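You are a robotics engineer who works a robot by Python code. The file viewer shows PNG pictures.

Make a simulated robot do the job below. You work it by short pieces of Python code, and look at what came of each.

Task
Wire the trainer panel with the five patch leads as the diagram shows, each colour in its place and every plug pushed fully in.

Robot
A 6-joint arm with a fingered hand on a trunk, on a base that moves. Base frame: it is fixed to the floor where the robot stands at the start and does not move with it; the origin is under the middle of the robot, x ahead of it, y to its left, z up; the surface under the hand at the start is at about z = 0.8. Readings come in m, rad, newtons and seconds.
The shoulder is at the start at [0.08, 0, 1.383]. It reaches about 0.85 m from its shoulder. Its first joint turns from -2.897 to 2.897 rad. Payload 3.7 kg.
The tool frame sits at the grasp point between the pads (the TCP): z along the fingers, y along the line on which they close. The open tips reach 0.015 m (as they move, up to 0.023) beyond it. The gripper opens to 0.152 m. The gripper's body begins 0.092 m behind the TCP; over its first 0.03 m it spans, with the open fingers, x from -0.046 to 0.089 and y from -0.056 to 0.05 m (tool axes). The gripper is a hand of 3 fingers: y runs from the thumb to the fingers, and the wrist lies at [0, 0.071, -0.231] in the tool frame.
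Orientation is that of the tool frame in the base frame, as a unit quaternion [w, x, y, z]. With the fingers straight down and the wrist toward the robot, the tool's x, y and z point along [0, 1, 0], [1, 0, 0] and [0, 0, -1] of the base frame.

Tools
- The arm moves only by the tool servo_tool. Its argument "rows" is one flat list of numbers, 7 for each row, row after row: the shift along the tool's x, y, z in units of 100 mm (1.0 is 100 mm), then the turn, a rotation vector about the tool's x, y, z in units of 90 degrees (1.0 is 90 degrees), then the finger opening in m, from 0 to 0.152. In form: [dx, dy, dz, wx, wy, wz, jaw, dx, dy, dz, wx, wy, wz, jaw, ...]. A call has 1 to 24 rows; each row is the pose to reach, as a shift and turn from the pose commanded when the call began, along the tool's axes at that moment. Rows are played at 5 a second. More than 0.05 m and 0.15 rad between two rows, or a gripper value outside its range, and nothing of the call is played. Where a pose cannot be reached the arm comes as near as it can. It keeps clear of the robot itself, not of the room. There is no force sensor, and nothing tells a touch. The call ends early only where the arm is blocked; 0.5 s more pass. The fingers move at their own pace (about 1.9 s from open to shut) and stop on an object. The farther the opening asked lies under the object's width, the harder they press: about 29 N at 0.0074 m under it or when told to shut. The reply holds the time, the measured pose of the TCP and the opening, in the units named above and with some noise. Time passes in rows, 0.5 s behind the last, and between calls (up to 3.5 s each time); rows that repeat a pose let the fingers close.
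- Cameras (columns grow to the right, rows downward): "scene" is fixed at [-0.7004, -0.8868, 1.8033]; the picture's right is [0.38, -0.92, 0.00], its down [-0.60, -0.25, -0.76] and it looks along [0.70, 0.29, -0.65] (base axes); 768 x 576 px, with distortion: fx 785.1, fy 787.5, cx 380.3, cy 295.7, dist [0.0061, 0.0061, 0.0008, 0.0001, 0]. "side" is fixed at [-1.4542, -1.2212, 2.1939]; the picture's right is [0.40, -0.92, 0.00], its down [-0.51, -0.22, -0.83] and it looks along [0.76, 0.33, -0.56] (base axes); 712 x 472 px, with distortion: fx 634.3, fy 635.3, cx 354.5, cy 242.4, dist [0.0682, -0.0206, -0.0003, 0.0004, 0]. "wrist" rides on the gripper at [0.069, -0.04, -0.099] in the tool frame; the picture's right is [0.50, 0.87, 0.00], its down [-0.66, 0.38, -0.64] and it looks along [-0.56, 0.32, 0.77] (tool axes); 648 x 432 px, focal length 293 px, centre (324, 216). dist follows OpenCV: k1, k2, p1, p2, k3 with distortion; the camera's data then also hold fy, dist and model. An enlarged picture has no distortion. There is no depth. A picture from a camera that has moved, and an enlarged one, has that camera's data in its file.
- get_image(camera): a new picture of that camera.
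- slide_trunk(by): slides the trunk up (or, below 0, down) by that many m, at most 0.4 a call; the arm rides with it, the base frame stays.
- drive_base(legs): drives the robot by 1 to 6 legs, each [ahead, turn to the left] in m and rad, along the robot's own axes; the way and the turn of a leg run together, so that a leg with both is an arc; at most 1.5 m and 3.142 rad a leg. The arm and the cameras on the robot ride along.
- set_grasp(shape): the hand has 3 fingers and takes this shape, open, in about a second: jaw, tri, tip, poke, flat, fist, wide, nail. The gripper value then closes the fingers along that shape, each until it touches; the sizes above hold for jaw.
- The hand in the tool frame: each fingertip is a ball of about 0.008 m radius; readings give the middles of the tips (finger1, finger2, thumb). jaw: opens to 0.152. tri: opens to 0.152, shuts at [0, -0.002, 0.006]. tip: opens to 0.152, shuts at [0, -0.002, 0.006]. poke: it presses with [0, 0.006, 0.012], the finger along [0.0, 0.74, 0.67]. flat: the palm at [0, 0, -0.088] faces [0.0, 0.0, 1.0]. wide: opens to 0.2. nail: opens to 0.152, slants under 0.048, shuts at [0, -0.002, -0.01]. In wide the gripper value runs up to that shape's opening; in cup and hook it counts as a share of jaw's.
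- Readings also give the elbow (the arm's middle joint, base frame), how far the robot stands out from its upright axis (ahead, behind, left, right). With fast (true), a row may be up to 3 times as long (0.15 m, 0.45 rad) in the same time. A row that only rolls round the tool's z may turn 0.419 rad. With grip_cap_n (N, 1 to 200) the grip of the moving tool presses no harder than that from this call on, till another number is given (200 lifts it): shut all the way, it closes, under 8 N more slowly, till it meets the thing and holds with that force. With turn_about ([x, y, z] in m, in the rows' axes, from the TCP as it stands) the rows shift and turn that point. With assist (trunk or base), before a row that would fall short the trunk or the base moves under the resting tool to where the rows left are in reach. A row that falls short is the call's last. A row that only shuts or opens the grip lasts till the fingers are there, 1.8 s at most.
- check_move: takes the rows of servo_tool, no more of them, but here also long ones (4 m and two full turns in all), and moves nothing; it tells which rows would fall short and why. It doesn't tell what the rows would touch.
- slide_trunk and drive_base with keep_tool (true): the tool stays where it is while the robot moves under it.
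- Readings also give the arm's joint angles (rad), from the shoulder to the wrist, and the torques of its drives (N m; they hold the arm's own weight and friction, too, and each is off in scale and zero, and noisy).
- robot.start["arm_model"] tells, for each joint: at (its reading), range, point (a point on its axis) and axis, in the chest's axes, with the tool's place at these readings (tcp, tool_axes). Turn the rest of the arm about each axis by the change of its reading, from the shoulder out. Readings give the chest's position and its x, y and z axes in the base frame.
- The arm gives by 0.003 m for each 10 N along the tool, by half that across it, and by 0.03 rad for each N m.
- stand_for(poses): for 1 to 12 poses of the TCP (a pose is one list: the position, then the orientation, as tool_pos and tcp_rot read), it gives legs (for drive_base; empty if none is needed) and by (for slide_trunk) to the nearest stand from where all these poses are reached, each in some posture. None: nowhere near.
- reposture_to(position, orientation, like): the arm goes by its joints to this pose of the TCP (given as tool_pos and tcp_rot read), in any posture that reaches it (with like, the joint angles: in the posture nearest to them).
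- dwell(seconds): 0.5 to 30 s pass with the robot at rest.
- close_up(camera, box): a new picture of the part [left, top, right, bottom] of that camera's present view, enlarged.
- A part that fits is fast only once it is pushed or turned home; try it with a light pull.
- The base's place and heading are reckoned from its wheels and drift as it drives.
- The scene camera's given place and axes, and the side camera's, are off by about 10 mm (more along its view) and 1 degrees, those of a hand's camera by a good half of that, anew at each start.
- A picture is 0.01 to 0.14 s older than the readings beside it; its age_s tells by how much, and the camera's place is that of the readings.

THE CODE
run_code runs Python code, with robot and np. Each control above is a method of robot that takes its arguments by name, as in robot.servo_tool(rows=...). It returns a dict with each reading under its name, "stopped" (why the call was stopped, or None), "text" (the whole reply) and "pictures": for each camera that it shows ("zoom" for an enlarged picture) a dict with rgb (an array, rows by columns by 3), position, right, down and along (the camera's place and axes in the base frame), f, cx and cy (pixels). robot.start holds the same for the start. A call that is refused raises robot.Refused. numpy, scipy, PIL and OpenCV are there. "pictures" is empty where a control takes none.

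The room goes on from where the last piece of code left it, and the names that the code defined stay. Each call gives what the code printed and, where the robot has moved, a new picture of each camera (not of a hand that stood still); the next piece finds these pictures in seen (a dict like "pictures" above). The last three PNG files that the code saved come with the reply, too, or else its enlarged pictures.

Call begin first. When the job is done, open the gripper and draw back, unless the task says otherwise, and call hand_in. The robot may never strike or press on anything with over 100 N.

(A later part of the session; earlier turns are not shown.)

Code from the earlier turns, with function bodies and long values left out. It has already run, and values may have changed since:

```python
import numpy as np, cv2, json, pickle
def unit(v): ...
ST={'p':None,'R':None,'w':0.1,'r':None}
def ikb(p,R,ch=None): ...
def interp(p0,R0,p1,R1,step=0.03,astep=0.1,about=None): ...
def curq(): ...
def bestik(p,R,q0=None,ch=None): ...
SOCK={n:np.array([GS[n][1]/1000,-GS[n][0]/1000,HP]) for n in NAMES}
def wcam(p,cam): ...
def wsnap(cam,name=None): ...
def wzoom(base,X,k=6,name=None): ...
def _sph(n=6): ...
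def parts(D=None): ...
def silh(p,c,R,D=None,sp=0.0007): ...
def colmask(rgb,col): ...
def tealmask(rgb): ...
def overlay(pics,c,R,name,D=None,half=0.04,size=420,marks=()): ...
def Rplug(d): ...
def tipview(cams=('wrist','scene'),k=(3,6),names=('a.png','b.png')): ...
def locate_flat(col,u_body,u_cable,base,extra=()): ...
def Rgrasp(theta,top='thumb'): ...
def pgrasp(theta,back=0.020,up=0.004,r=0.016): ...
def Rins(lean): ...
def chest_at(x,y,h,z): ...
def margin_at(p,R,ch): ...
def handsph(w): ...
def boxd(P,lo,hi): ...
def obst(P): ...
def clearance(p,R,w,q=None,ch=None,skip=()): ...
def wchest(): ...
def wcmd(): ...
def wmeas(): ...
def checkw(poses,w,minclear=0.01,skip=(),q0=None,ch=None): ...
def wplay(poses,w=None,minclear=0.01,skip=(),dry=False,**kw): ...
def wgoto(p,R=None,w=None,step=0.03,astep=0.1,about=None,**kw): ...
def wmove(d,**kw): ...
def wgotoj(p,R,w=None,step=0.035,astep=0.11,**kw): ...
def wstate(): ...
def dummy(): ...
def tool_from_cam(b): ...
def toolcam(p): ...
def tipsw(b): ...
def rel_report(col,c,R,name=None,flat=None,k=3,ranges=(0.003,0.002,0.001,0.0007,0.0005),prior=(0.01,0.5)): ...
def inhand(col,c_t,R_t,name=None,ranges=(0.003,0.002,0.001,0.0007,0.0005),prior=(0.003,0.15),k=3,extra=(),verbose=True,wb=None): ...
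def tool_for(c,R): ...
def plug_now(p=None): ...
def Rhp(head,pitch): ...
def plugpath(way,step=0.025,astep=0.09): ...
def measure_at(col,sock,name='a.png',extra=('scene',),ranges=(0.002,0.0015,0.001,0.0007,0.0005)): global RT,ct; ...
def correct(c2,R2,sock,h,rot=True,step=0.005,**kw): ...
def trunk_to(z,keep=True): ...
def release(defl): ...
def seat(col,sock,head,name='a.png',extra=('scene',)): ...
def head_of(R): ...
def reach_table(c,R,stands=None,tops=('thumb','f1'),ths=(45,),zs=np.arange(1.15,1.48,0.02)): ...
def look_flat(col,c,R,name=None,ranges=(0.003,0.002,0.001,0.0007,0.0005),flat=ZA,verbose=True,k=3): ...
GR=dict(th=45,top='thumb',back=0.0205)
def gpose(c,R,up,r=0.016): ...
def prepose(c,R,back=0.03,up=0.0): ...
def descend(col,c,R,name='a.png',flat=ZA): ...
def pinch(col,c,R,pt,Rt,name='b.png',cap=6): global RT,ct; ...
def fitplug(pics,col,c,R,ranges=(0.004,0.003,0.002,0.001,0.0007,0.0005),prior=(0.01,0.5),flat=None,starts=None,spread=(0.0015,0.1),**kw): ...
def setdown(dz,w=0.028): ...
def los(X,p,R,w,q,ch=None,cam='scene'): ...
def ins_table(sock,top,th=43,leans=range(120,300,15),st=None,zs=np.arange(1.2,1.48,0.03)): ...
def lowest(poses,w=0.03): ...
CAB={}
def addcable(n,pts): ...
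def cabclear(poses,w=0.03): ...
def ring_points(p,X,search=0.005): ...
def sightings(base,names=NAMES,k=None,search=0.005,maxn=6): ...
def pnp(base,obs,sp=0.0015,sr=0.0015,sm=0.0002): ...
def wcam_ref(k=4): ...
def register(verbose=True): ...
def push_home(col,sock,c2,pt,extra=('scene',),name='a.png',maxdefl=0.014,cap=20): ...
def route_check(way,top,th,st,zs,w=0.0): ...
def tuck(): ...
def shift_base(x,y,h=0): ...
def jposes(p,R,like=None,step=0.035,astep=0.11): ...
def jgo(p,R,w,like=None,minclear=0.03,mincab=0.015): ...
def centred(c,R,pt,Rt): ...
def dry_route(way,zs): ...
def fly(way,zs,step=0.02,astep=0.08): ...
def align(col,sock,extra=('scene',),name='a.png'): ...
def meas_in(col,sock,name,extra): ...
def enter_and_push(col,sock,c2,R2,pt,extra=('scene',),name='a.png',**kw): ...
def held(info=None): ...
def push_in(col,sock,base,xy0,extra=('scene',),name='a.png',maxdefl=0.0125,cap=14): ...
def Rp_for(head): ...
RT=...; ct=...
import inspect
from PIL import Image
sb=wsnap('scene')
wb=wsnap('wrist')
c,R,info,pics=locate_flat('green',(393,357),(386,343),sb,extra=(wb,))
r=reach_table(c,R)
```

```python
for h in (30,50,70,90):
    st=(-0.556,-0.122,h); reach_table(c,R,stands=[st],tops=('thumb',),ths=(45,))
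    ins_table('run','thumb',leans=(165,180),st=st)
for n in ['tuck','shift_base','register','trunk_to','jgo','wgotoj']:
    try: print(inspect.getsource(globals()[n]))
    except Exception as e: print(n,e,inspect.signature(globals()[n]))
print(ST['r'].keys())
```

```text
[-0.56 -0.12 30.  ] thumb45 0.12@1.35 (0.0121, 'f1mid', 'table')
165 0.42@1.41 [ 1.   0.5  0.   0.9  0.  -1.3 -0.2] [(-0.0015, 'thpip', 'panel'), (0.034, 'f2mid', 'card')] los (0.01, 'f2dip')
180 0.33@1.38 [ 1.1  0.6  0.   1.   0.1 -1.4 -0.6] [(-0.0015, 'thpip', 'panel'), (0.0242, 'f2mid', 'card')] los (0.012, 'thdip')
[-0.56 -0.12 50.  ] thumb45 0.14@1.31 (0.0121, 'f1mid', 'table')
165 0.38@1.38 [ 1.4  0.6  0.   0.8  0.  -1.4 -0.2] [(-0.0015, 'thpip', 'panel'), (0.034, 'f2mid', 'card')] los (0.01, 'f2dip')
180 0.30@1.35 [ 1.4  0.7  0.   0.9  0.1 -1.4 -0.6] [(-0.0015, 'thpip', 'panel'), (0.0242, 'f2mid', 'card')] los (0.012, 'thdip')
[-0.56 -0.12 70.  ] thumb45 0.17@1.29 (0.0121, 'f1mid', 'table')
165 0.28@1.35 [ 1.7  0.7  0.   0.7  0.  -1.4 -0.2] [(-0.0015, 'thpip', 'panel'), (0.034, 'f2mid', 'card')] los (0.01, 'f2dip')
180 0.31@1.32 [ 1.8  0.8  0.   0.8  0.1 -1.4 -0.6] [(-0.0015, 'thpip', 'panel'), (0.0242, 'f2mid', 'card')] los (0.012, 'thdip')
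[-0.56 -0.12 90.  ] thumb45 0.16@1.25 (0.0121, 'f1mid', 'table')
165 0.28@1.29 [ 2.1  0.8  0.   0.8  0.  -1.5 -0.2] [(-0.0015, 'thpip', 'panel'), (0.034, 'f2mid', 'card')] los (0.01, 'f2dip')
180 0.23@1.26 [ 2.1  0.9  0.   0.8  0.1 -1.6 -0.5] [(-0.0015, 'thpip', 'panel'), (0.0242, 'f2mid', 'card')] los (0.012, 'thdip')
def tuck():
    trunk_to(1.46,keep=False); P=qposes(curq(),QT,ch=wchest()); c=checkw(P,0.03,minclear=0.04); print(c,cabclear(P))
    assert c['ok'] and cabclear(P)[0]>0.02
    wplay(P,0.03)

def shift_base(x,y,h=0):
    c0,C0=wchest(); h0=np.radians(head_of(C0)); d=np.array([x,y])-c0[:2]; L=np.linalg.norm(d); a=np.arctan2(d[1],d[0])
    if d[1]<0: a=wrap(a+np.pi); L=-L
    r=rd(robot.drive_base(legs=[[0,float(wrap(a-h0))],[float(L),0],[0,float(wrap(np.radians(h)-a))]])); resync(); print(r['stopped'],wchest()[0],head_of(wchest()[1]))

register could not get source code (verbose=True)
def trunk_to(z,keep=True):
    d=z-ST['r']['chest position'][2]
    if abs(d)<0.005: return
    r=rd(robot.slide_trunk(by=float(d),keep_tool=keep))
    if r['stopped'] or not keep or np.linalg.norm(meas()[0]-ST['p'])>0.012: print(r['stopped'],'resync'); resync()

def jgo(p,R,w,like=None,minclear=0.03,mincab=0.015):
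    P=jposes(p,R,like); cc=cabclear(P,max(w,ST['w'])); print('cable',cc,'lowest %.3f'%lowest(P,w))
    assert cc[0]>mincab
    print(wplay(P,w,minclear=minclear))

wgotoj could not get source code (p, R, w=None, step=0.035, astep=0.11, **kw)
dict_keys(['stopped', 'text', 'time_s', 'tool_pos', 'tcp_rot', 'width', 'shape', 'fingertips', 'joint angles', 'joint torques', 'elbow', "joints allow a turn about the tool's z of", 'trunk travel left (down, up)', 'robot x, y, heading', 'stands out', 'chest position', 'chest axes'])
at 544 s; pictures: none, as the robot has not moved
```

```python
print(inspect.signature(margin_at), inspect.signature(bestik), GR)
c0,C0=wchest()
for th in (45,40):
  for dy in (0,4,8,-4):
    GR.update(top='thumb',th=th,dyaw=dy,back=0.0205)
    out=[]
    for z in (1.25,1.3,1.34,1.37,1.40,1.43):
        ms=[]
        for b,u in ((0.03,0.005),(0.0,0.0),(0,0.02)):
            p,Rg=prepose(c,R,b,u); s=ikb(p,Rg,(np.r_[c0[:2],z],C0))
            ms.append(max([a[1] for a in s]) if s else -9)
        out.append(np.round(ms,2).tolist())
    print(th,dy,out)
print(s[:1])
```

```text
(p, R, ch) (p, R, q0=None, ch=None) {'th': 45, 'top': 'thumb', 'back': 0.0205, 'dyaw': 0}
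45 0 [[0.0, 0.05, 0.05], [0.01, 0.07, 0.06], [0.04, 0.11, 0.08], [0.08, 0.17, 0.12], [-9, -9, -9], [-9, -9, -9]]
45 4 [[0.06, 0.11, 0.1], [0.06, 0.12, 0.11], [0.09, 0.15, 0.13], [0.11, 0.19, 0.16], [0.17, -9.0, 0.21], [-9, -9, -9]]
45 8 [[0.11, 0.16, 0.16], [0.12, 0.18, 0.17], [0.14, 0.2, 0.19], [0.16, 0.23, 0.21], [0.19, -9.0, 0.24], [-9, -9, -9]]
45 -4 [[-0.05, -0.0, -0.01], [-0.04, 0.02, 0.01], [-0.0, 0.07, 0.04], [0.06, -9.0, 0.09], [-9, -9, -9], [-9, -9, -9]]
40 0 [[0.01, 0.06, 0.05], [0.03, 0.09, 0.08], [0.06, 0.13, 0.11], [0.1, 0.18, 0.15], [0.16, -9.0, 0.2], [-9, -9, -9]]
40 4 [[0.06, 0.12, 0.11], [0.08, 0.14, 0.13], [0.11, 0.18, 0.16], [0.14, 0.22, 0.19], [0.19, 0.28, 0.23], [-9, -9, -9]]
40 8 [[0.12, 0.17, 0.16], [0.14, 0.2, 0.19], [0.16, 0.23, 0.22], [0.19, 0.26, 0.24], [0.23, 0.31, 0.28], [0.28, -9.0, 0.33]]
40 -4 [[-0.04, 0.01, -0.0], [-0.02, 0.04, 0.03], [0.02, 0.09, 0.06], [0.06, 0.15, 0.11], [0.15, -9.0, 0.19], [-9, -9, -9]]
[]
at 544 s; pictures: none, as the robot has not moved
```

```python
addcable('grn',[(0.05,-0.189,0.88),(0.04,-0.18,0.915),(0.01,-0.165,0.915),(-0.03,-0.165,0.87),(-0.06,-0.18,0.835)])
GR.update(top='thumb',th=43,dyaw=4,back=0.0205)
p,Rg=prepose(c,R,0.03,0.005)
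trunk_to(1.36)
ph=p+[0,0,0.05]
print(ikb(ph,Rg,wchest()))
P=jposes(p+[0,0,0.02],Rg,None); print(checkw(P,0.03),cabclear(P,0.03),lowest(P,0.03))
```

```text
[(array([0.0087, 0.3722, 0.    , 1.0362, 1.7587, 1.9015, 1.787 ]), np.float64(-0.9416018039772203), np.float64(0.04715290539721906)), (array([ 0.0087,  0.3722,  0.    ,  1.0362, -1.3829, -1.9015, -1.3546]), np.float64(0.10559819602277987), np.float64(0.04715290539721906))]
{'ok': True, 'margin': 0.02, 'slack': 0.026, 'jump': 0.09, 'clear': (0.0106, 'f1tip', 'table'), 'q': array([ 0.0087,  0.4218,  0.    ,  0.8312, -1.3335, -1.8687, -1.195 ])} (0.053, 'wrist', 'yel') 0.8124457329354969
at 546 s; pictures: scene, wrist, side
```

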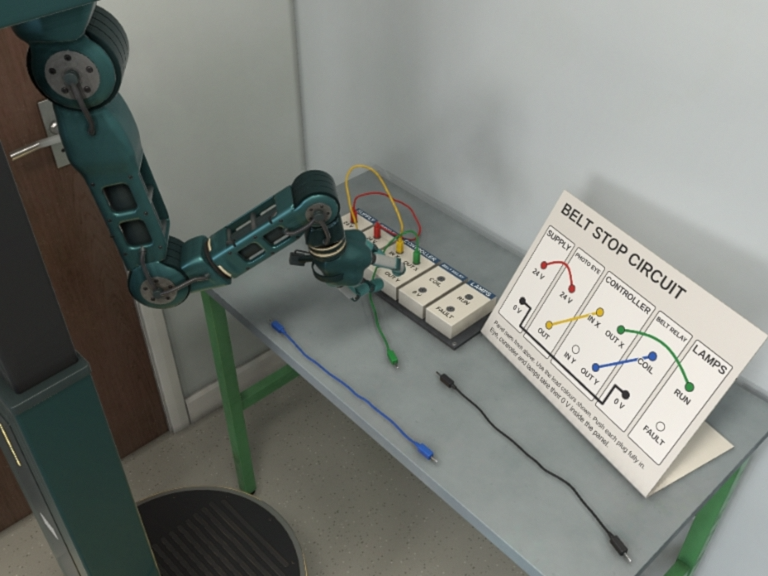

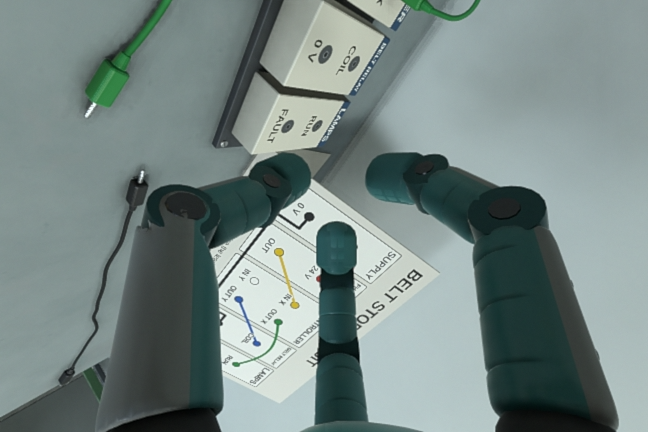

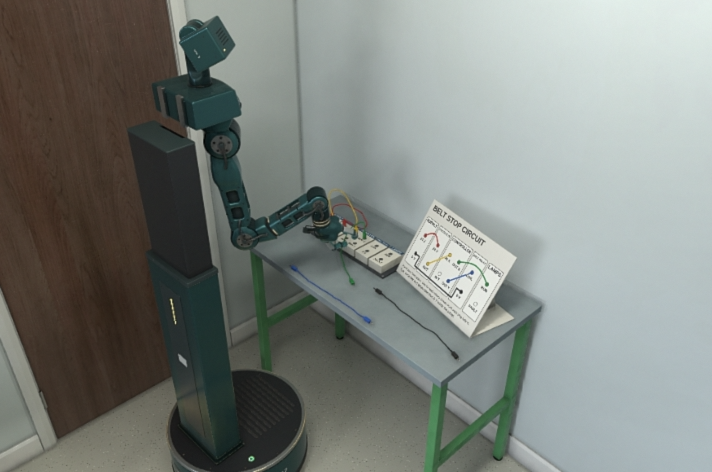

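```python
print(curq())
for dz in (0.05,0.08,0.11):
    P=jposes(p+[0,0,dz],Rg,None); print(dz,checkw(P,0.03),cabclear(P,0.03),lowest(P,0.03))
    p0,R0=wcmd(); P=interp(p0,R0,p+[0,0,dz],Rg,0.03,0.1); print('  cart',checkw(P,0.03),cabclear(P,0.03),lowest(P,0.03))
```

```text
[ 0.661  0.002  0.     2.136  0.103 -1.99  -0.562]
0.05 {'ok': True, 'margin': 0.02, 'slack': 0.047, 'jump': 0.1, 'clear': (0.033, 'f1tip', 'table'), 'q': array([ 0.0087,  0.3722,  0.    ,  1.0362, -1.3829, -1.9015, -1.3546])} (0.064, 'wrist', 'yel') 0.8347972513906642
  cart {'ok': False, 'margin': -0.16, 'slack': 0.047, 'jump': 0.09, 'clear': (0.065, 'f2mid', 'panel'), 'q': array([ 0.0087,  0.3722,  0.    ,  1.0362, -1.3829, -1.9015, -1.3546])} (0.064, 'wrist', 'yel') 0.8757331208907746
0.08 {'ok': True, 'margin': 0.02, 'slack': 0.067, 'jump': 0.09, 'clear': (0.0531, 'f1tip', 'table'), 'q': array([ 0.0087,  0.3464,  0.    ,  1.1942, -1.4293, -1.9232, -1.493 ])} (0.078, 'wrist', 'yel') 0.854921810701784
  cart {'ok': False, 'margin': -0.19, 'slack': 0.067, 'jump': 0.1, 'clear': (0.0882, 'f2dip', 'panel'), 'q': array([ 0.0087,  0.3464,  0.    ,  1.1942, -1.4293, -1.9232, -1.493 ])} (0.078, 'wrist', 'yel') 0.9057331208907745
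0.11 {'ok': True, 'margin': 0.02, 'slack': 0.086, 'jump': 0.09, 'clear': (0.0718, 'f1tip', 'table'), 'q': array([ 0.0087,  0.3358,  0.    ,  1.325 , -1.4743, -1.9375, -1.6205])} (0.093, 'wrist', 'yel') 0.8735610214221451
  cart {'ok': False, 'margin': -0.22, 'slack': 0.086, 'jump': 0.1, 'clear': (0.1137, 'f2dip', 'panel'), 'q': array([ 0.0087,  0.3358,  0.    ,  1.325 , -1.4743, -1.9375, -1.6205])} (0.093, 'wrist', 'yel') 0.9357331208907745
at 546 s; pictures: none, as the robot has not moved
```

```python
jgo(p+[0,0,0.08],Rg,0.03)
wgoto(p,Rg,w=0.03)
c,R,pt,Rt=look_flat('green',c,R,'a.png',ranges=(0.005,0.003,0.002,0.001,0.0007))
```

```text
cable (0.078, 'wrist', 'yel') lowest 0.855
{'ok': True, 'margin': 0.02, 'slack': 0.067, 'jump': 0.09, 'clear': (0.0531, 'f1tip', 'table'), 'q': array([ 0.0087,  0.3464,  0.    ,  1.1942, -1.4293, -1.9232, -1.493 ])}
plug [-0.1431 -0.3363  0.8075] head -112.2 up [-0.002 -0.     1.   ] {'n': [144], 'med': 0.23, 'in': 112} tips [[-44.9, -22.3, 25.7], [-48.9, 17.4, 26.5], [-21.2, -0.3, 49.6]]
at 551 s; pictures: scene, wrist, side, a.png
```

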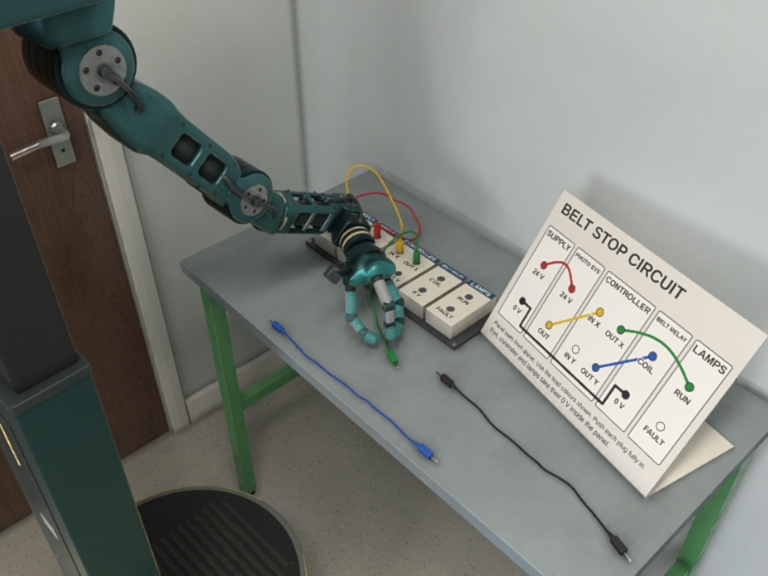

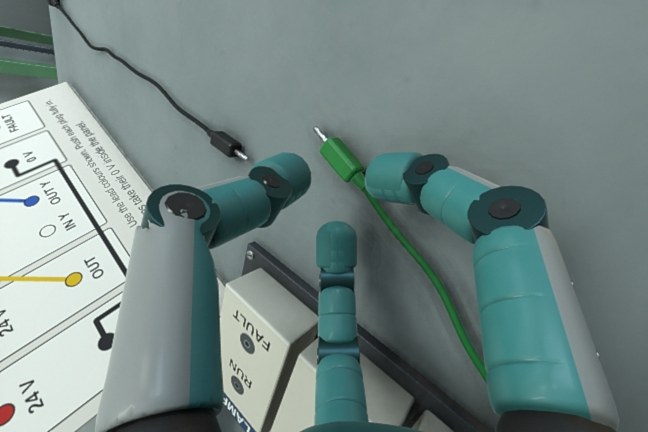

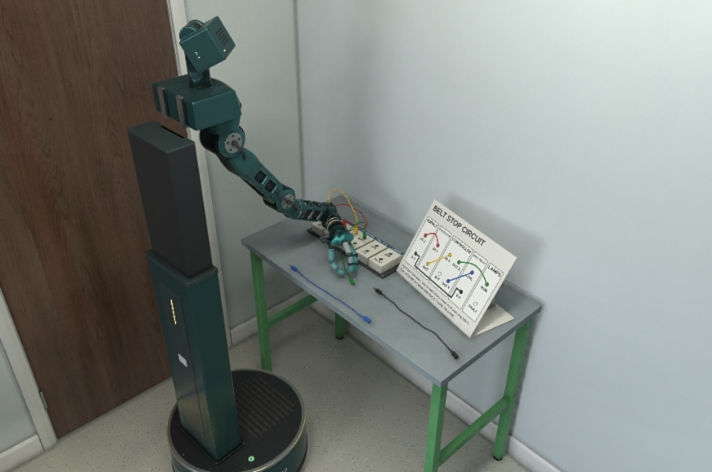

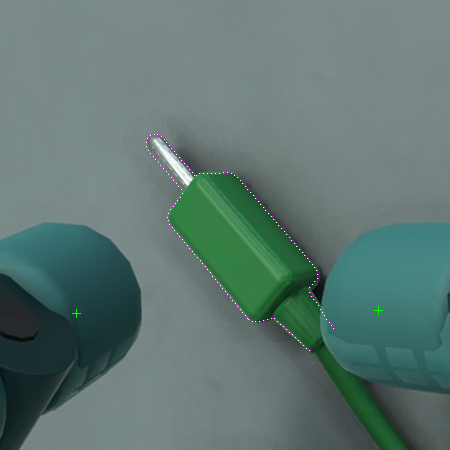

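```python
GR.update(th=44,dyaw=2)
c,R,pt,Rt=descend('green',c,R)
print(centred(c,R,pt,Rt))
if centred(c,R,pt,Rt):
    pinch('green',c,R,pt,Rt,cap=7)
```

```text
plug [-0.1431 -0.3363  0.8075] head -112.1 up [-0.001 -0.     1.   ] {'n': [143], 'med': 0.24, 'in': 116} tips [[-44.9, -22.2, 25.7], [-48.9, 17.4, 26.5], [-21.2, -0.3, 49.6]]
Traceback (most recent call last):
  File "code115", line 2, in <module>
    c,R,pt,Rt=descend('green',c,R)
              ~~~~~~~^^^^^^^^^^^^^
RuntimeError: path {'ok': False, 'why': 'reach', 'p': array([-0.1381, -0.3217,  0.834 ])}
at 551 s; pictures: 1985_zoom.png
```

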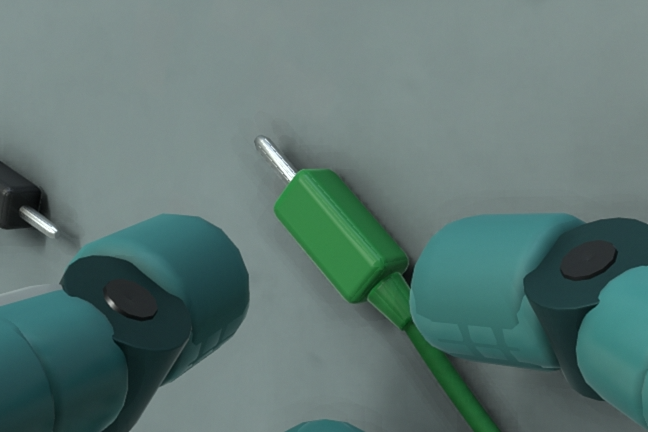

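```python
print(wchest()[0],curq())
c0,C0=wchest()
for z in (1.36,1.345,1.33):
    for b,u in ((0.03,0.005),(0.0,0.0)):
        p,Rg=prepose(c,R,b,u); s=ikb(p,Rg,(np.r_[c0[:2],z],C0)); print(z,b,[(np.round(a[1],2),np.round(a[2],3)) for a in s])
trunk_to(1.335)
c,R,pt,Rt=descend('green',c,R)
print(centred(c,R,pt,Rt))
if centred(c,R,pt,Rt):
    pinch('green',c,R,pt,Rt,cap=7)
```

```text
[-0.5568 -0.1226  1.3975] [-0.002  0.508  0.     0.576 -1.285 -1.833 -1.021]
1.36 0.03 [(np.float64(-0.96), np.float64(0.029)), (np.float64(0.09), np.float64(0.029))]
1.36 0.0 [(np.float64(-0.88), np.float64(0.015)), (np.float64(0.16), np.float64(0.015))]
1.345 0.03 [(np.float64(-0.97), np.float64(0.039)), (np.float64(0.07), np.float64(0.039))]
1.345 0.0 [(np.float64(-0.9), np.float64(0.026)), (np.float64(0.14), np.float64(0.026))]
1.33 0.03 [(np.float64(-0.99), np.float64(0.049)), (np.float64(0.06), np.float64(0.049))]
1.33 0.0 [(np.float64(-0.92), np.float64(0.036)), (np.float64(0.13), np.float64(0.036))]
plug [-0.1439 -0.3362  0.8071] head -112.0 up [-0.002  0.     1.   ] {'n': [142], 'med': 0.28, 'in': 119} tips [[-44.6, -22.1, 25.2], [-48.6, 17.5, 25.9], [-20.9, -0.2, 49.1]]
plug [-0.1432 -0.3356  0.8073] head -112.5 up [-0.002 -0.001  1.   ] {'n': [128], 'med': 0.41, 'in': 81} tips [[-21.3, -18.1, 12.0], [-23.6, 19.1, 11.9], [1.3, 2.7, 33.7]]
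plug [-0.1424 -0.3365  0.8071] head -112.5 up [-0.003 -0.     1.   ] {'n': [139], 'med': 0.64, 'in': 99} tips [[-22.2, -19.9, 3.6], [-24.1, 17.3, 3.4], [1.4, 0.2, 25.3]]
True
plug [-0.1422 -0.3359  0.8072] head -112.0 up [-0.001 -0.001  1.   ] {'n': [87], 'med': 0.64, 'in': 50} tips [[-19.8, -15.3, 1.9], [-21.2, 14.4, 2.6], [-1.9, 1.0, 19.9]]
in hand c [ 1.4 -5.4 21.3] ax [-0.0436 -0.6018  0.7975] tilt from z 37.1 tip [  0.8 -14.   32.7] {'n': [50], 'med': 0.15, 'in': 48} w 0.0064
  tips in plug frame mm [[-21.2, -9.6, -1.9], [-19.2, 14.7, 0.5], [-14.5, 1.8, 10.8]]
at 560 s; pictures: scene, wrist, side, a.png, b.png
```

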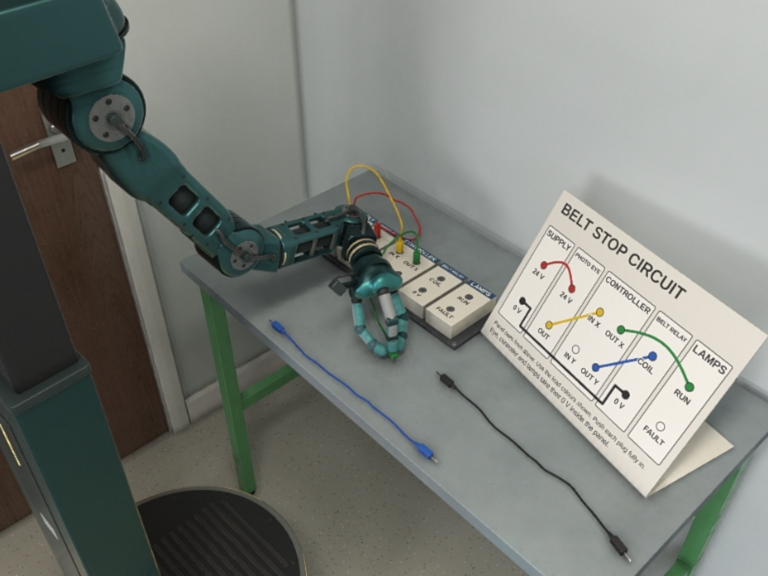

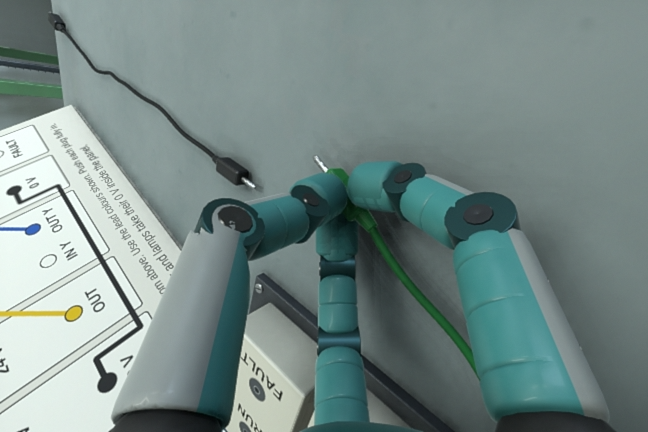

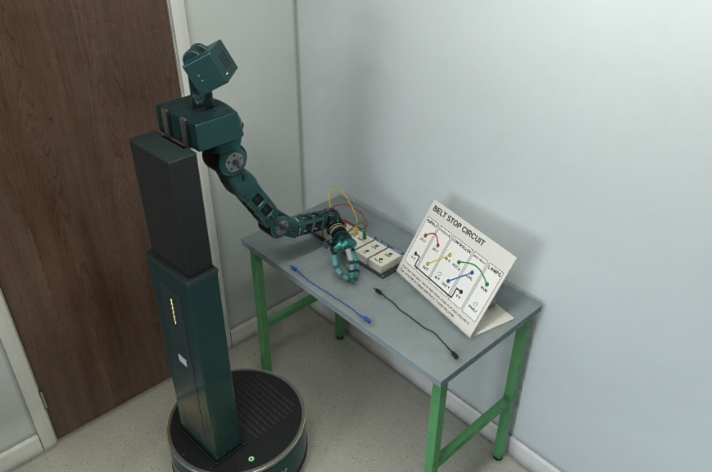

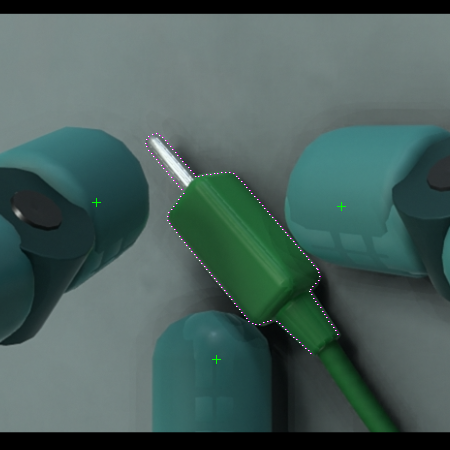

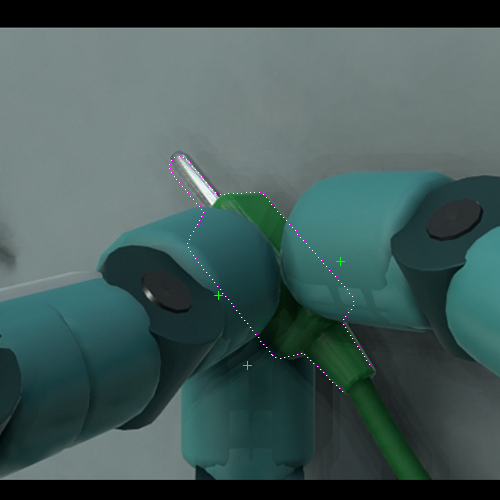

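```python
wmove([0,0,0.025],skip=('table',),minclear=-0.003)
ct,RT=inhand('green',ct,RT,'a.png',prior=(0.0015,0.12),extra=('scene',))
print(plug_now()[0],wchest()[0])
CAB.pop('grn',None)
LEAN=-178; S=SOCK['run']
way=[(np.array([-0.12,-0.33,0.865]),Rhp(-108,15)),(np.array([-0.08,-0.31,0.89]),Rhp(-125,45)),(np.array([-0.01,-0.28,0.925]),Rhp(-155,68)),(np.array([0.06,-0.26,0.94]),Rhp(-175,78)),(np.array([0.11,-0.27,0.92]),Rhp(-178,85)),(np.array([0.08,-0.31,0.895]),Rhp(-178,90)),(S+[0,0,0.035],Rhp(LEAN,90)),(S+[0,0,0.023],Rhp(LEAN,90))]
zs=[1.38,1.41,1.43,1.43,1.41,1.41,1.41,1.41]
print(dry_route(way,zs))
```

```text
in hand c [ 2.2 -3.2 23.3] ax [ 0.0022 -0.5599  0.8285] tilt from z 34.1 tip [  2.2 -11.2  35.1] {'n': [45, 63], 'med': 0.58, 'in': 71} w 0.0081
  tips in plug frame mm [[-21.3, -10.4, -0.6], [-20.2, 14.0, 4.0], [-15.6, 0.2, 13.1]]
[-0.1465 -0.3376  0.8472] [-0.5544 -0.1226  1.3383]
[-0.12 -0.33  0.86] 1.38 m 0.12 sl 0.033 j 0.07 (0.0437, 'f2pip', 'panel') [ 0.   0.4  0.   1.1 -1.4 -1.9 -1.2] (0.061, 'wrist', 'yel')
[-0.08 -0.31  0.89] 1.41 m 0.01 sl 0.033 j 0.06 (0.0525, 'f2mid', 'panel') [ 0.2  0.5  0.   1.2 -0.9 -2.  -1.2] (0.067, 'wrist', 'yel')
[-0.01 -0.28  0.92] 1.43 m -0.1 sl 0.053 j 0.06 (0.086, 'f2mid', 'panel') [ 0.3  0.6  0.   1.1 -0.3 -2.1 -0.6] (0.125, 'f1pip', 'yel')
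[ 0.06 -0.26  0.94] 1.43 m -0.1 sl 0.036 j 0.1 (0.0916, 'f2pip', 'card') [ 0.3  0.8  0.   0.9 -0.1 -2.  -0.2] (0.109, 'f1dip', 'yel')
[ 0.11 -0.27  0.92] 1.41 m -0.06 sl 0.015 j 0.13 (0.066, 'f2pip', 'card') [ 0.3  0.9  0.   0.7 -0.  -1.7 -0.1] (0.081, 'cam', 'yel')
[ 0.08 -0.31  0.9 ] 1.41 m 0.26 sl 0.015 j 0.11 (0.0348, 'f2mid', 'card') [ 0.4  0.7  0.   0.9 -0.  -1.7 -0.2] (0.081, 'cam', 'yel')
[ 0.05 -0.33  0.88] 1.41 m 0.28 sl 0.035 j 0.05 (0.0327, 'f2mid', 'card') [ 0.5  0.6  0.   1.  -0.  -1.7 -0.3] (0.105, 'cam', 'yel')
[ 0.05 -0.33  0.87] 1.41 m 0.28 sl 0.039 j 0.06 (0.0311, 'f2mid', 'card') [ 0.5  0.6  0.   1.  -0.  -1.7 -0.3] (0.127, 'cam', 'yel')
False
at 560 s; pictures: scene, wrist, side, a.png
```

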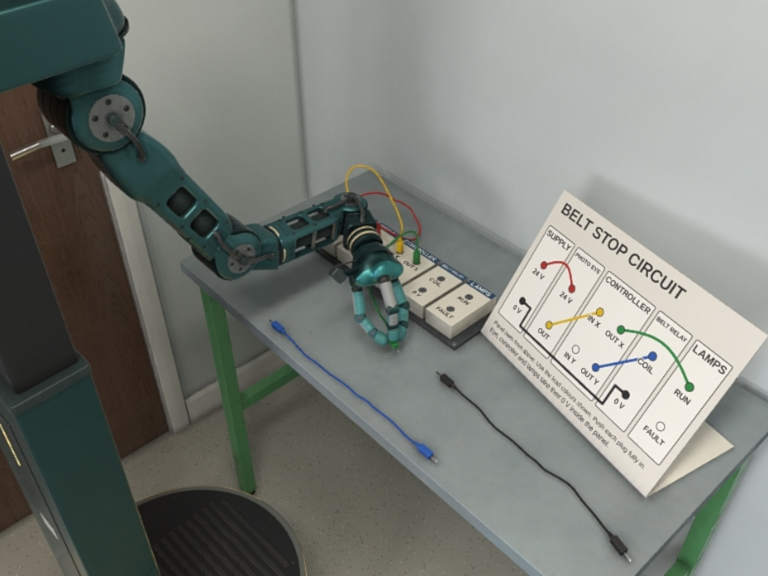

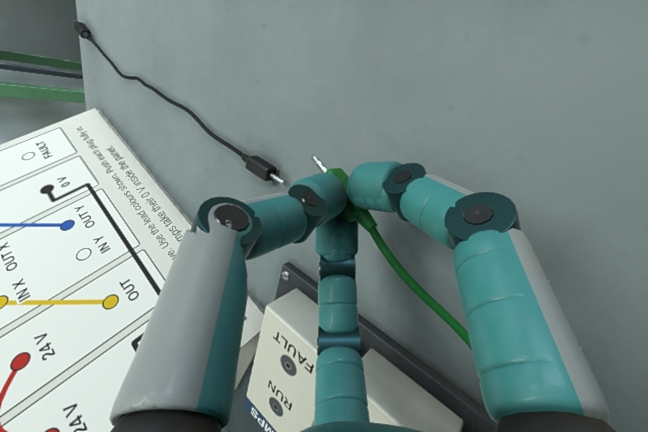

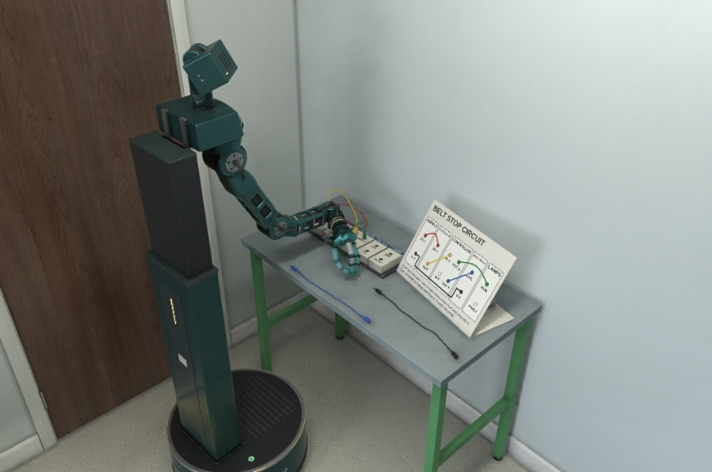

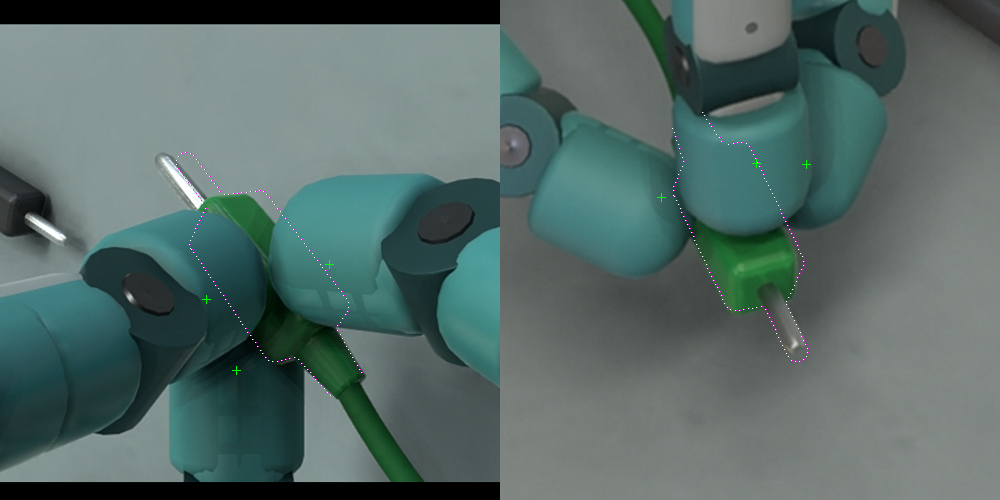

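```python
ax=np.array([-0.03,-np.sin(np.radians(39)),np.cos(np.radians(39))]); 
from scipy.spatial.transform import Rotation as Rot_
def rot_to(Ra,ax):
    a=Ra[:,0]; ax=unit(ax); v=np.cross(a,ax); return Rot_.from_rotvec(unit(v)*np.arcsin(min(1,np.linalg.norm(v)))).as_matrix()@Ra
GR0=dict(GR); RTn=Rgrasp(39,'thumb'); print(RTn, RT)
```

```text
[[ 0.     -0.7771  0.6293]
 [-1.      0.      0.    ]
 [ 0.     -0.6293 -0.7771]] [[ 0.0022 -0.9788 -0.2049]
 [-0.5599  0.1685 -0.8112]
 [ 0.8285  0.1165 -0.5477]]
at 560 s; pictures: none, as the robot has not moved
```

```python
ct,RT=inhand('green',np.array([0.0009,-0.0041,0.0225]),Rgrasp(51,'thumb').T,'a.png',prior=(0.001,0.1))
way=[(np.array([-0.12,-0.33,0.865]),Rhp(-108,12)),(np.array([-0.08,-0.31,0.885]),Rhp(-122,36)),(np.array([-0.01,-0.28,0.91]),Rhp(-155,66)),(np.array([0.06,-0.26,0.92]),Rhp(-175,76)),(np.array([0.10,-0.27,0.91]),Rhp(-178,84)),(np.array([0.08,-0.31,0.895]),Rhp(-178,90)),(S+[0,0,0.035],Rhp(LEAN,90)),(S+[0,0,0.023],Rhp(LEAN,90))]
zs=[1.38,1.41,1.44,1.44,1.41,1.41,1.41,1.41]
print(dry_route(way,zs))
```

```text
in hand c [ 0.6 -4.8 23.1] ax [-0.0148 -0.6316  0.7751] tilt from z 39.2 tip [  0.4 -13.8  34.2] {'n': [66], 'med': 0.21, 'in': 54} w 0.0081
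  tips in plug frame mm [[-22.2, -11.5, 2.3], [-20.7, 13.3, 1.4], [-15.2, 1.7, 12.8]]
[-0.12 -0.33  0.86] 1.38 m 0.13 sl 0.033 j 0.07 (0.0425, 'f2pip', 'panel') [ 0.1  0.4  0.   1.  -1.3 -1.9 -1.4] (0.061, 'wrist', 'yel')
[-0.08 -0.31  0.88] 1.41 m 0.1 sl 0.026 j 0.06 (0.0454, 'f2mid', 'panel') [ 0.2  0.6  0.   1.  -0.9 -1.9 -1.4] (0.062, 'wrist', 'yel')
[-0.01 -0.28  0.91] 1.44 m 0.05 sl 0.027 j 0.06 (0.072, 'f2mid', 'panel') [ 0.4  0.7  0.   1.  -0.3 -2.  -0.8] (0.127, 'f1mid', 'yel')
[ 0.06 -0.26  0.92] 1.44 m 0.05 sl 0.028 j 0.09 (0.0804, 'f2pip', 'card') [ 0.3  0.7  0.   0.9 -0.1 -1.8 -0.4] (0.1, 'f1mid', 'yel')
[ 0.1  -0.27  0.91] 1.41 m 0.05 sl 0.028 j 0.08 (0.0617, 'f2pip', 'card') [ 0.4  0.8  0.   0.9 -0.  -1.7 -0.4] (0.1, 'f1mid', 'yel')
[ 0.08 -0.31  0.9 ] 1.41 m 0.28 sl 0.028 j 0.06 (0.0303, 'f2pip', 'card') [ 0.5  0.6  0.   1.   0.  -1.7 -0.5] (0.101, 'cam', 'yel')
[ 0.05 -0.33  0.88] 1.41 m 0.35 sl 0.043 j 0.04 (0.0284, 'f2mid', 'card') [ 0.5  0.6  0.   1.1  0.  -1.7 -0.5] (0.131, 'cam', 'yel')
[ 0.05 -0.33  0.87] 1.41 m 0.35 sl 0.044 j 0.05 (0.0264, 'f2mid', 'card') [ 0.5  0.6  0.   1.   0.  -1.6 -0.5] (0.146, 'f1pip', 'yel')
True
at 560 s; pictures: a.png
```

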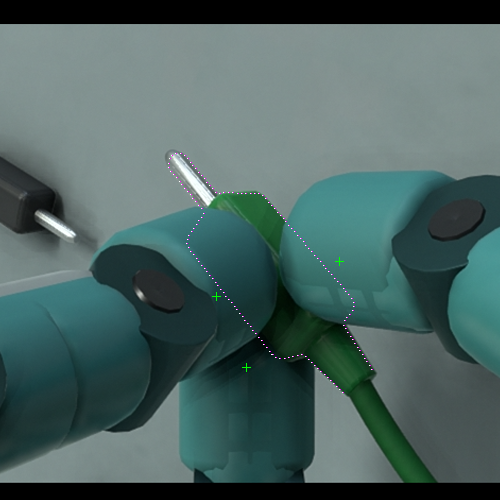

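```python
fly(way[:3],zs[:3]); print(wchest()[0])
```

```text
[-0.5553 -0.1235  1.4428]
at 570 s; pictures: scene, wrist, side
```

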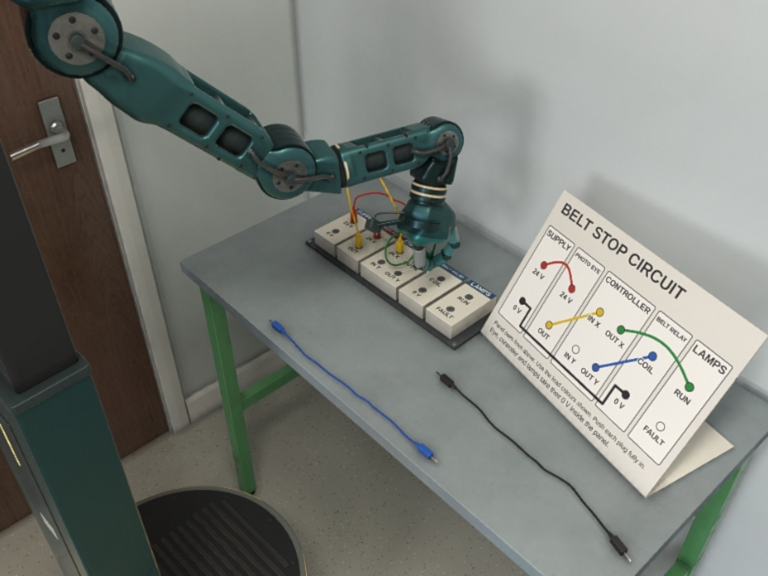

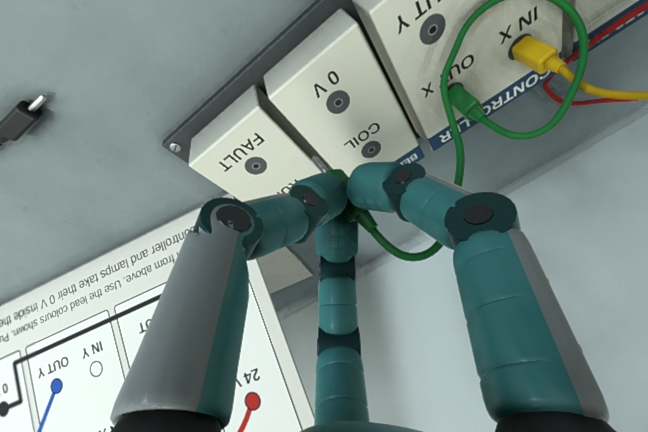

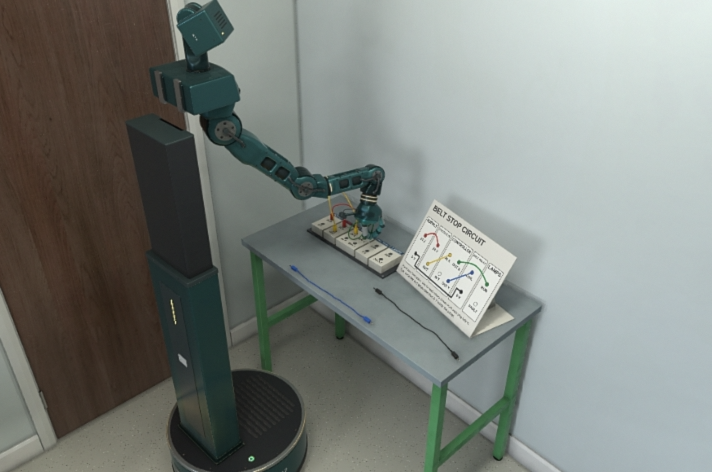

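```python
way=[(np.array([0.0,-0.275,0.94]),Rhp(-168,88)),(np.array([0.03,-0.27,1.02]),Rhp(-178,103)),(np.array([0.08,-0.26,1.08]),Rhp(-178,108)),(np.array([0.14,-0.25,1.06]),Rhp(-178,106))]
zs=[1.45,1.47,1.47,1.47]
if dry_route(way,zs): fly(way,zs); print(wchest()[0])
```

```text
[ 0.   -0.28  0.94] 1.45 m 0.06 sl 0.036 j 0.12 (0.091, 'f2pip', 'card') [ 0.5  0.4  0.   1.5 -0.  -1.9 -0.7] (0.127, 'f1mid', 'yel')
[ 0.03 -0.27  1.02] 1.47 m 0.16 sl 0.096 j 0.08 (0.1081, 'thmid', 'panel') [ 0.5  0.3  0.   1.7  0.1 -1.8 -0.4] (0.137, 'f1dip', 'yel')
[ 0.08 -0.26  1.08] 1.47 m 0.15 sl 0.153 j 0.02 (0.1336, 'f2mid', 'card') [ 0.4  0.4  0.   1.7  0.1 -1.9 -0.4] (0.168, 'f1tip', 'yel')
[ 0.14 -0.25  1.06] 1.47 m 0.15 sl 0.093 j 0.09 (0.1044, 'f2pip', 'card') [ 0.4  0.6  0.   1.4  0.1 -1.7 -0.3] (0.145, 'cam', 'yel')
[-0.5557 -0.1217  1.4692]
at 578 s; pictures: scene, wrist, side
```

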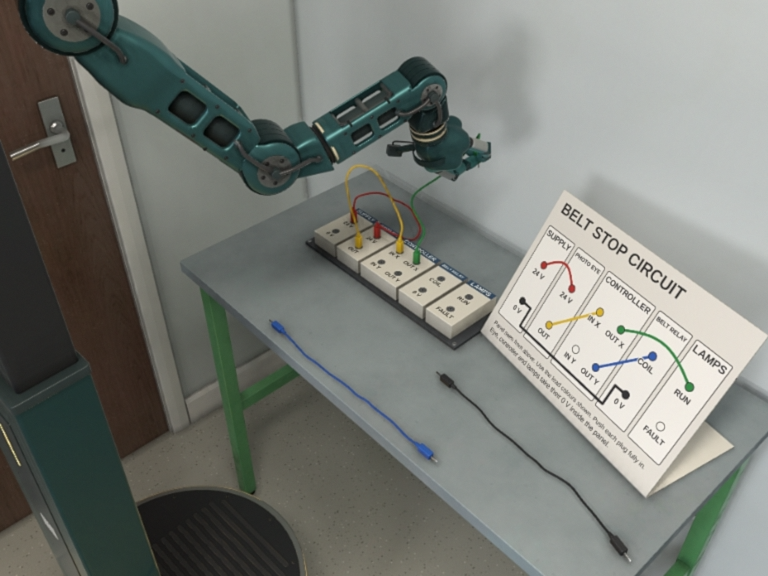

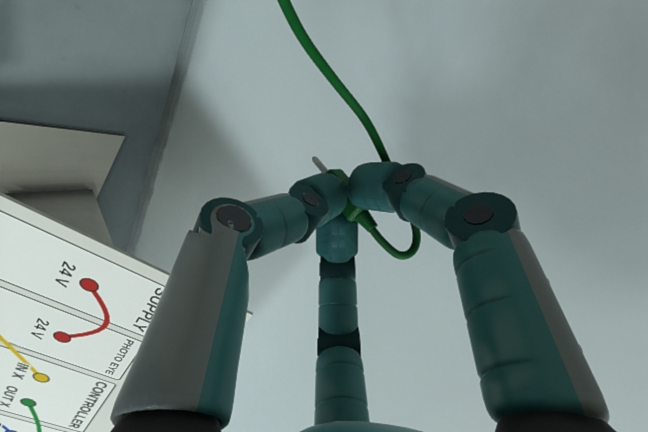

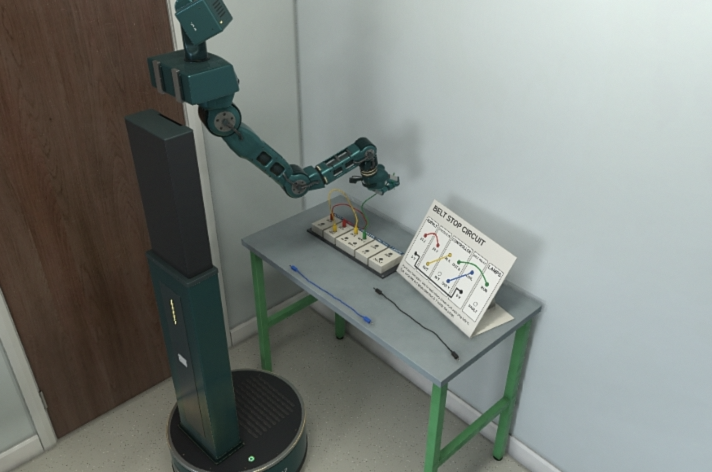

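```python
way=[(np.array([0.18,-0.255,1.01]),Rhp(-178,106)),(np.array([0.185,-0.265,0.95]),Rhp(-178,104)),(np.array([0.17,-0.275,0.91]),Rhp(-178,100))]
zs=[1.44,1.40,1.38]
if dry_route(way,zs): fly(way,zs); print(wchest()[0])
```

```text
[ 0.18 -0.26  1.01] 1.44 m 0.22 sl 0.048 j 0.11 (0.0839, 'f2pip', 'card') [ 0.3  0.7  0.   1.   0.1 -1.5 -0.3] (0.109, 'cam', 'yel')
[ 0.18 -0.26  0.95] 1.4 m 0.37 sl 0.028 j 0.09 (0.0741, 'f2prox', 'card') [ 0.4  0.8  0.   0.9  0.1 -1.4 -0.4] (0.08, 'cam', 'yel')
[ 0.17 -0.28  0.91] 1.38 m 0.51 sl 0.022 j 0.06 (0.0623, 'f2prox', 'card') [ 0.4  0.8  0.   0.8  0.1 -1.4 -0.4] (0.069, 'cam', 'yel')
[-0.5552 -0.1228  1.3811]
at 585 s; pictures: scene, wrist, side
```

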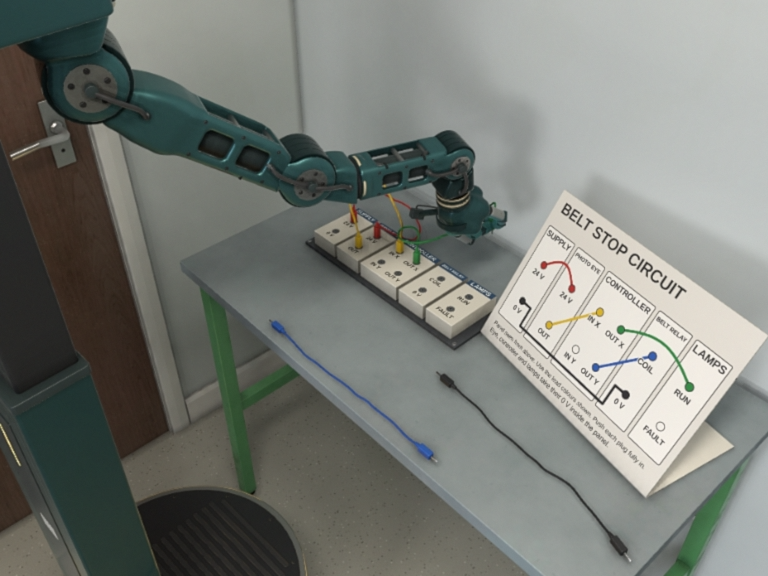

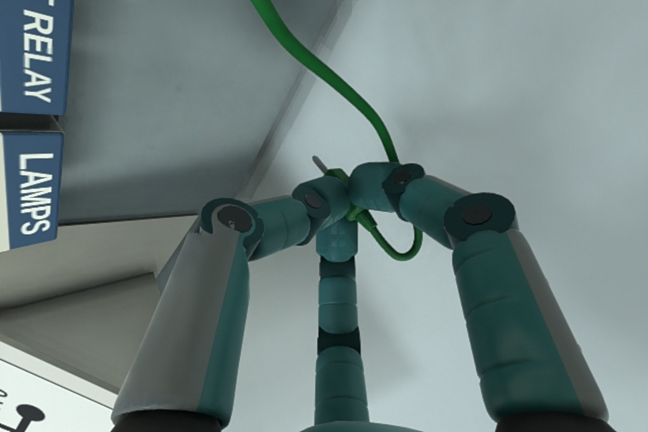

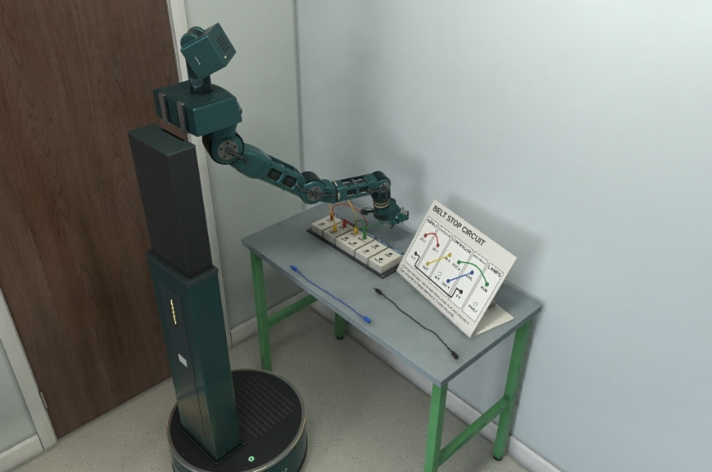

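```python
LEAN=-180
way=[(np.array([0.12,-0.30,0.895]),Rhp(-180,95)),(np.array([0.08,-0.32,0.885]),Rhp(LEAN,92)),(S+[0,0,0.035],Rhp(LEAN,90)),(S+[0,0,0.024],Rhp(LEAN,90))]
zs=[1.38,1.39,1.40,1.40]
if dry_route(way,zs):
    fly(way,zs); c2,R2,pt,Rt=measure_at('green','run','a.png',('scene',))
    z=wzoom(wsnap('scene'),np.array([0.05,-0.2,0.88]),4); Image.fromarray(z['rgb']).save('b.png')
```

```text
[ 0.12 -0.3   0.9 ] 1.38 m 0.4 sl 0.022 j 0.06 (0.0302, 'f2pip', 'card') [ 0.4  0.7  0.   1.   0.  -1.6 -0.4] (0.069, 'cam', 'yel')
[ 0.08 -0.32  0.88] 1.39 m 0.34 sl 0.036 j 0.05 (0.0213, 'f2pip', 'card') [ 0.5  0.6  0.   1.1  0.  -1.7 -0.4] (0.098, 'cam', 'yel')
[ 0.05 -0.33  0.88] 1.4 m 0.31 sl 0.045 j 0.05 (0.0215, 'f2mid', 'card') [ 0.5  0.6  0.   1.1  0.  -1.7 -0.5] (0.131, 'cam', 'yel')
[ 0.05 -0.33  0.87] 1.4 m 0.31 sl 0.051 j 0.05 (0.0281, 'f2mid', 'card') [ 0.5  0.6  0.   1.1  0.  -1.7 -0.5] (0.146, 'f1pip', 'yel')
pnp 2 tip-sock [ 3.1   4.44 10.09] face-sock [ 3.65  4.01 24.37] ax [-0.0386  0.03   -0.9988] {'n': [73, 29], 'med': 0.26, 'in': 89} ct [ 0.9 -4.6 22.9] tilt 41.7 tool-cmd [3.6 3.7 0. ]
   tq [-0.51, 12.81, 0.37, 3.29, 0.13, 0.02, 0.01] w 0.0075
at 590 s; pictures: scene, wrist, side, a.png, b.png
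```

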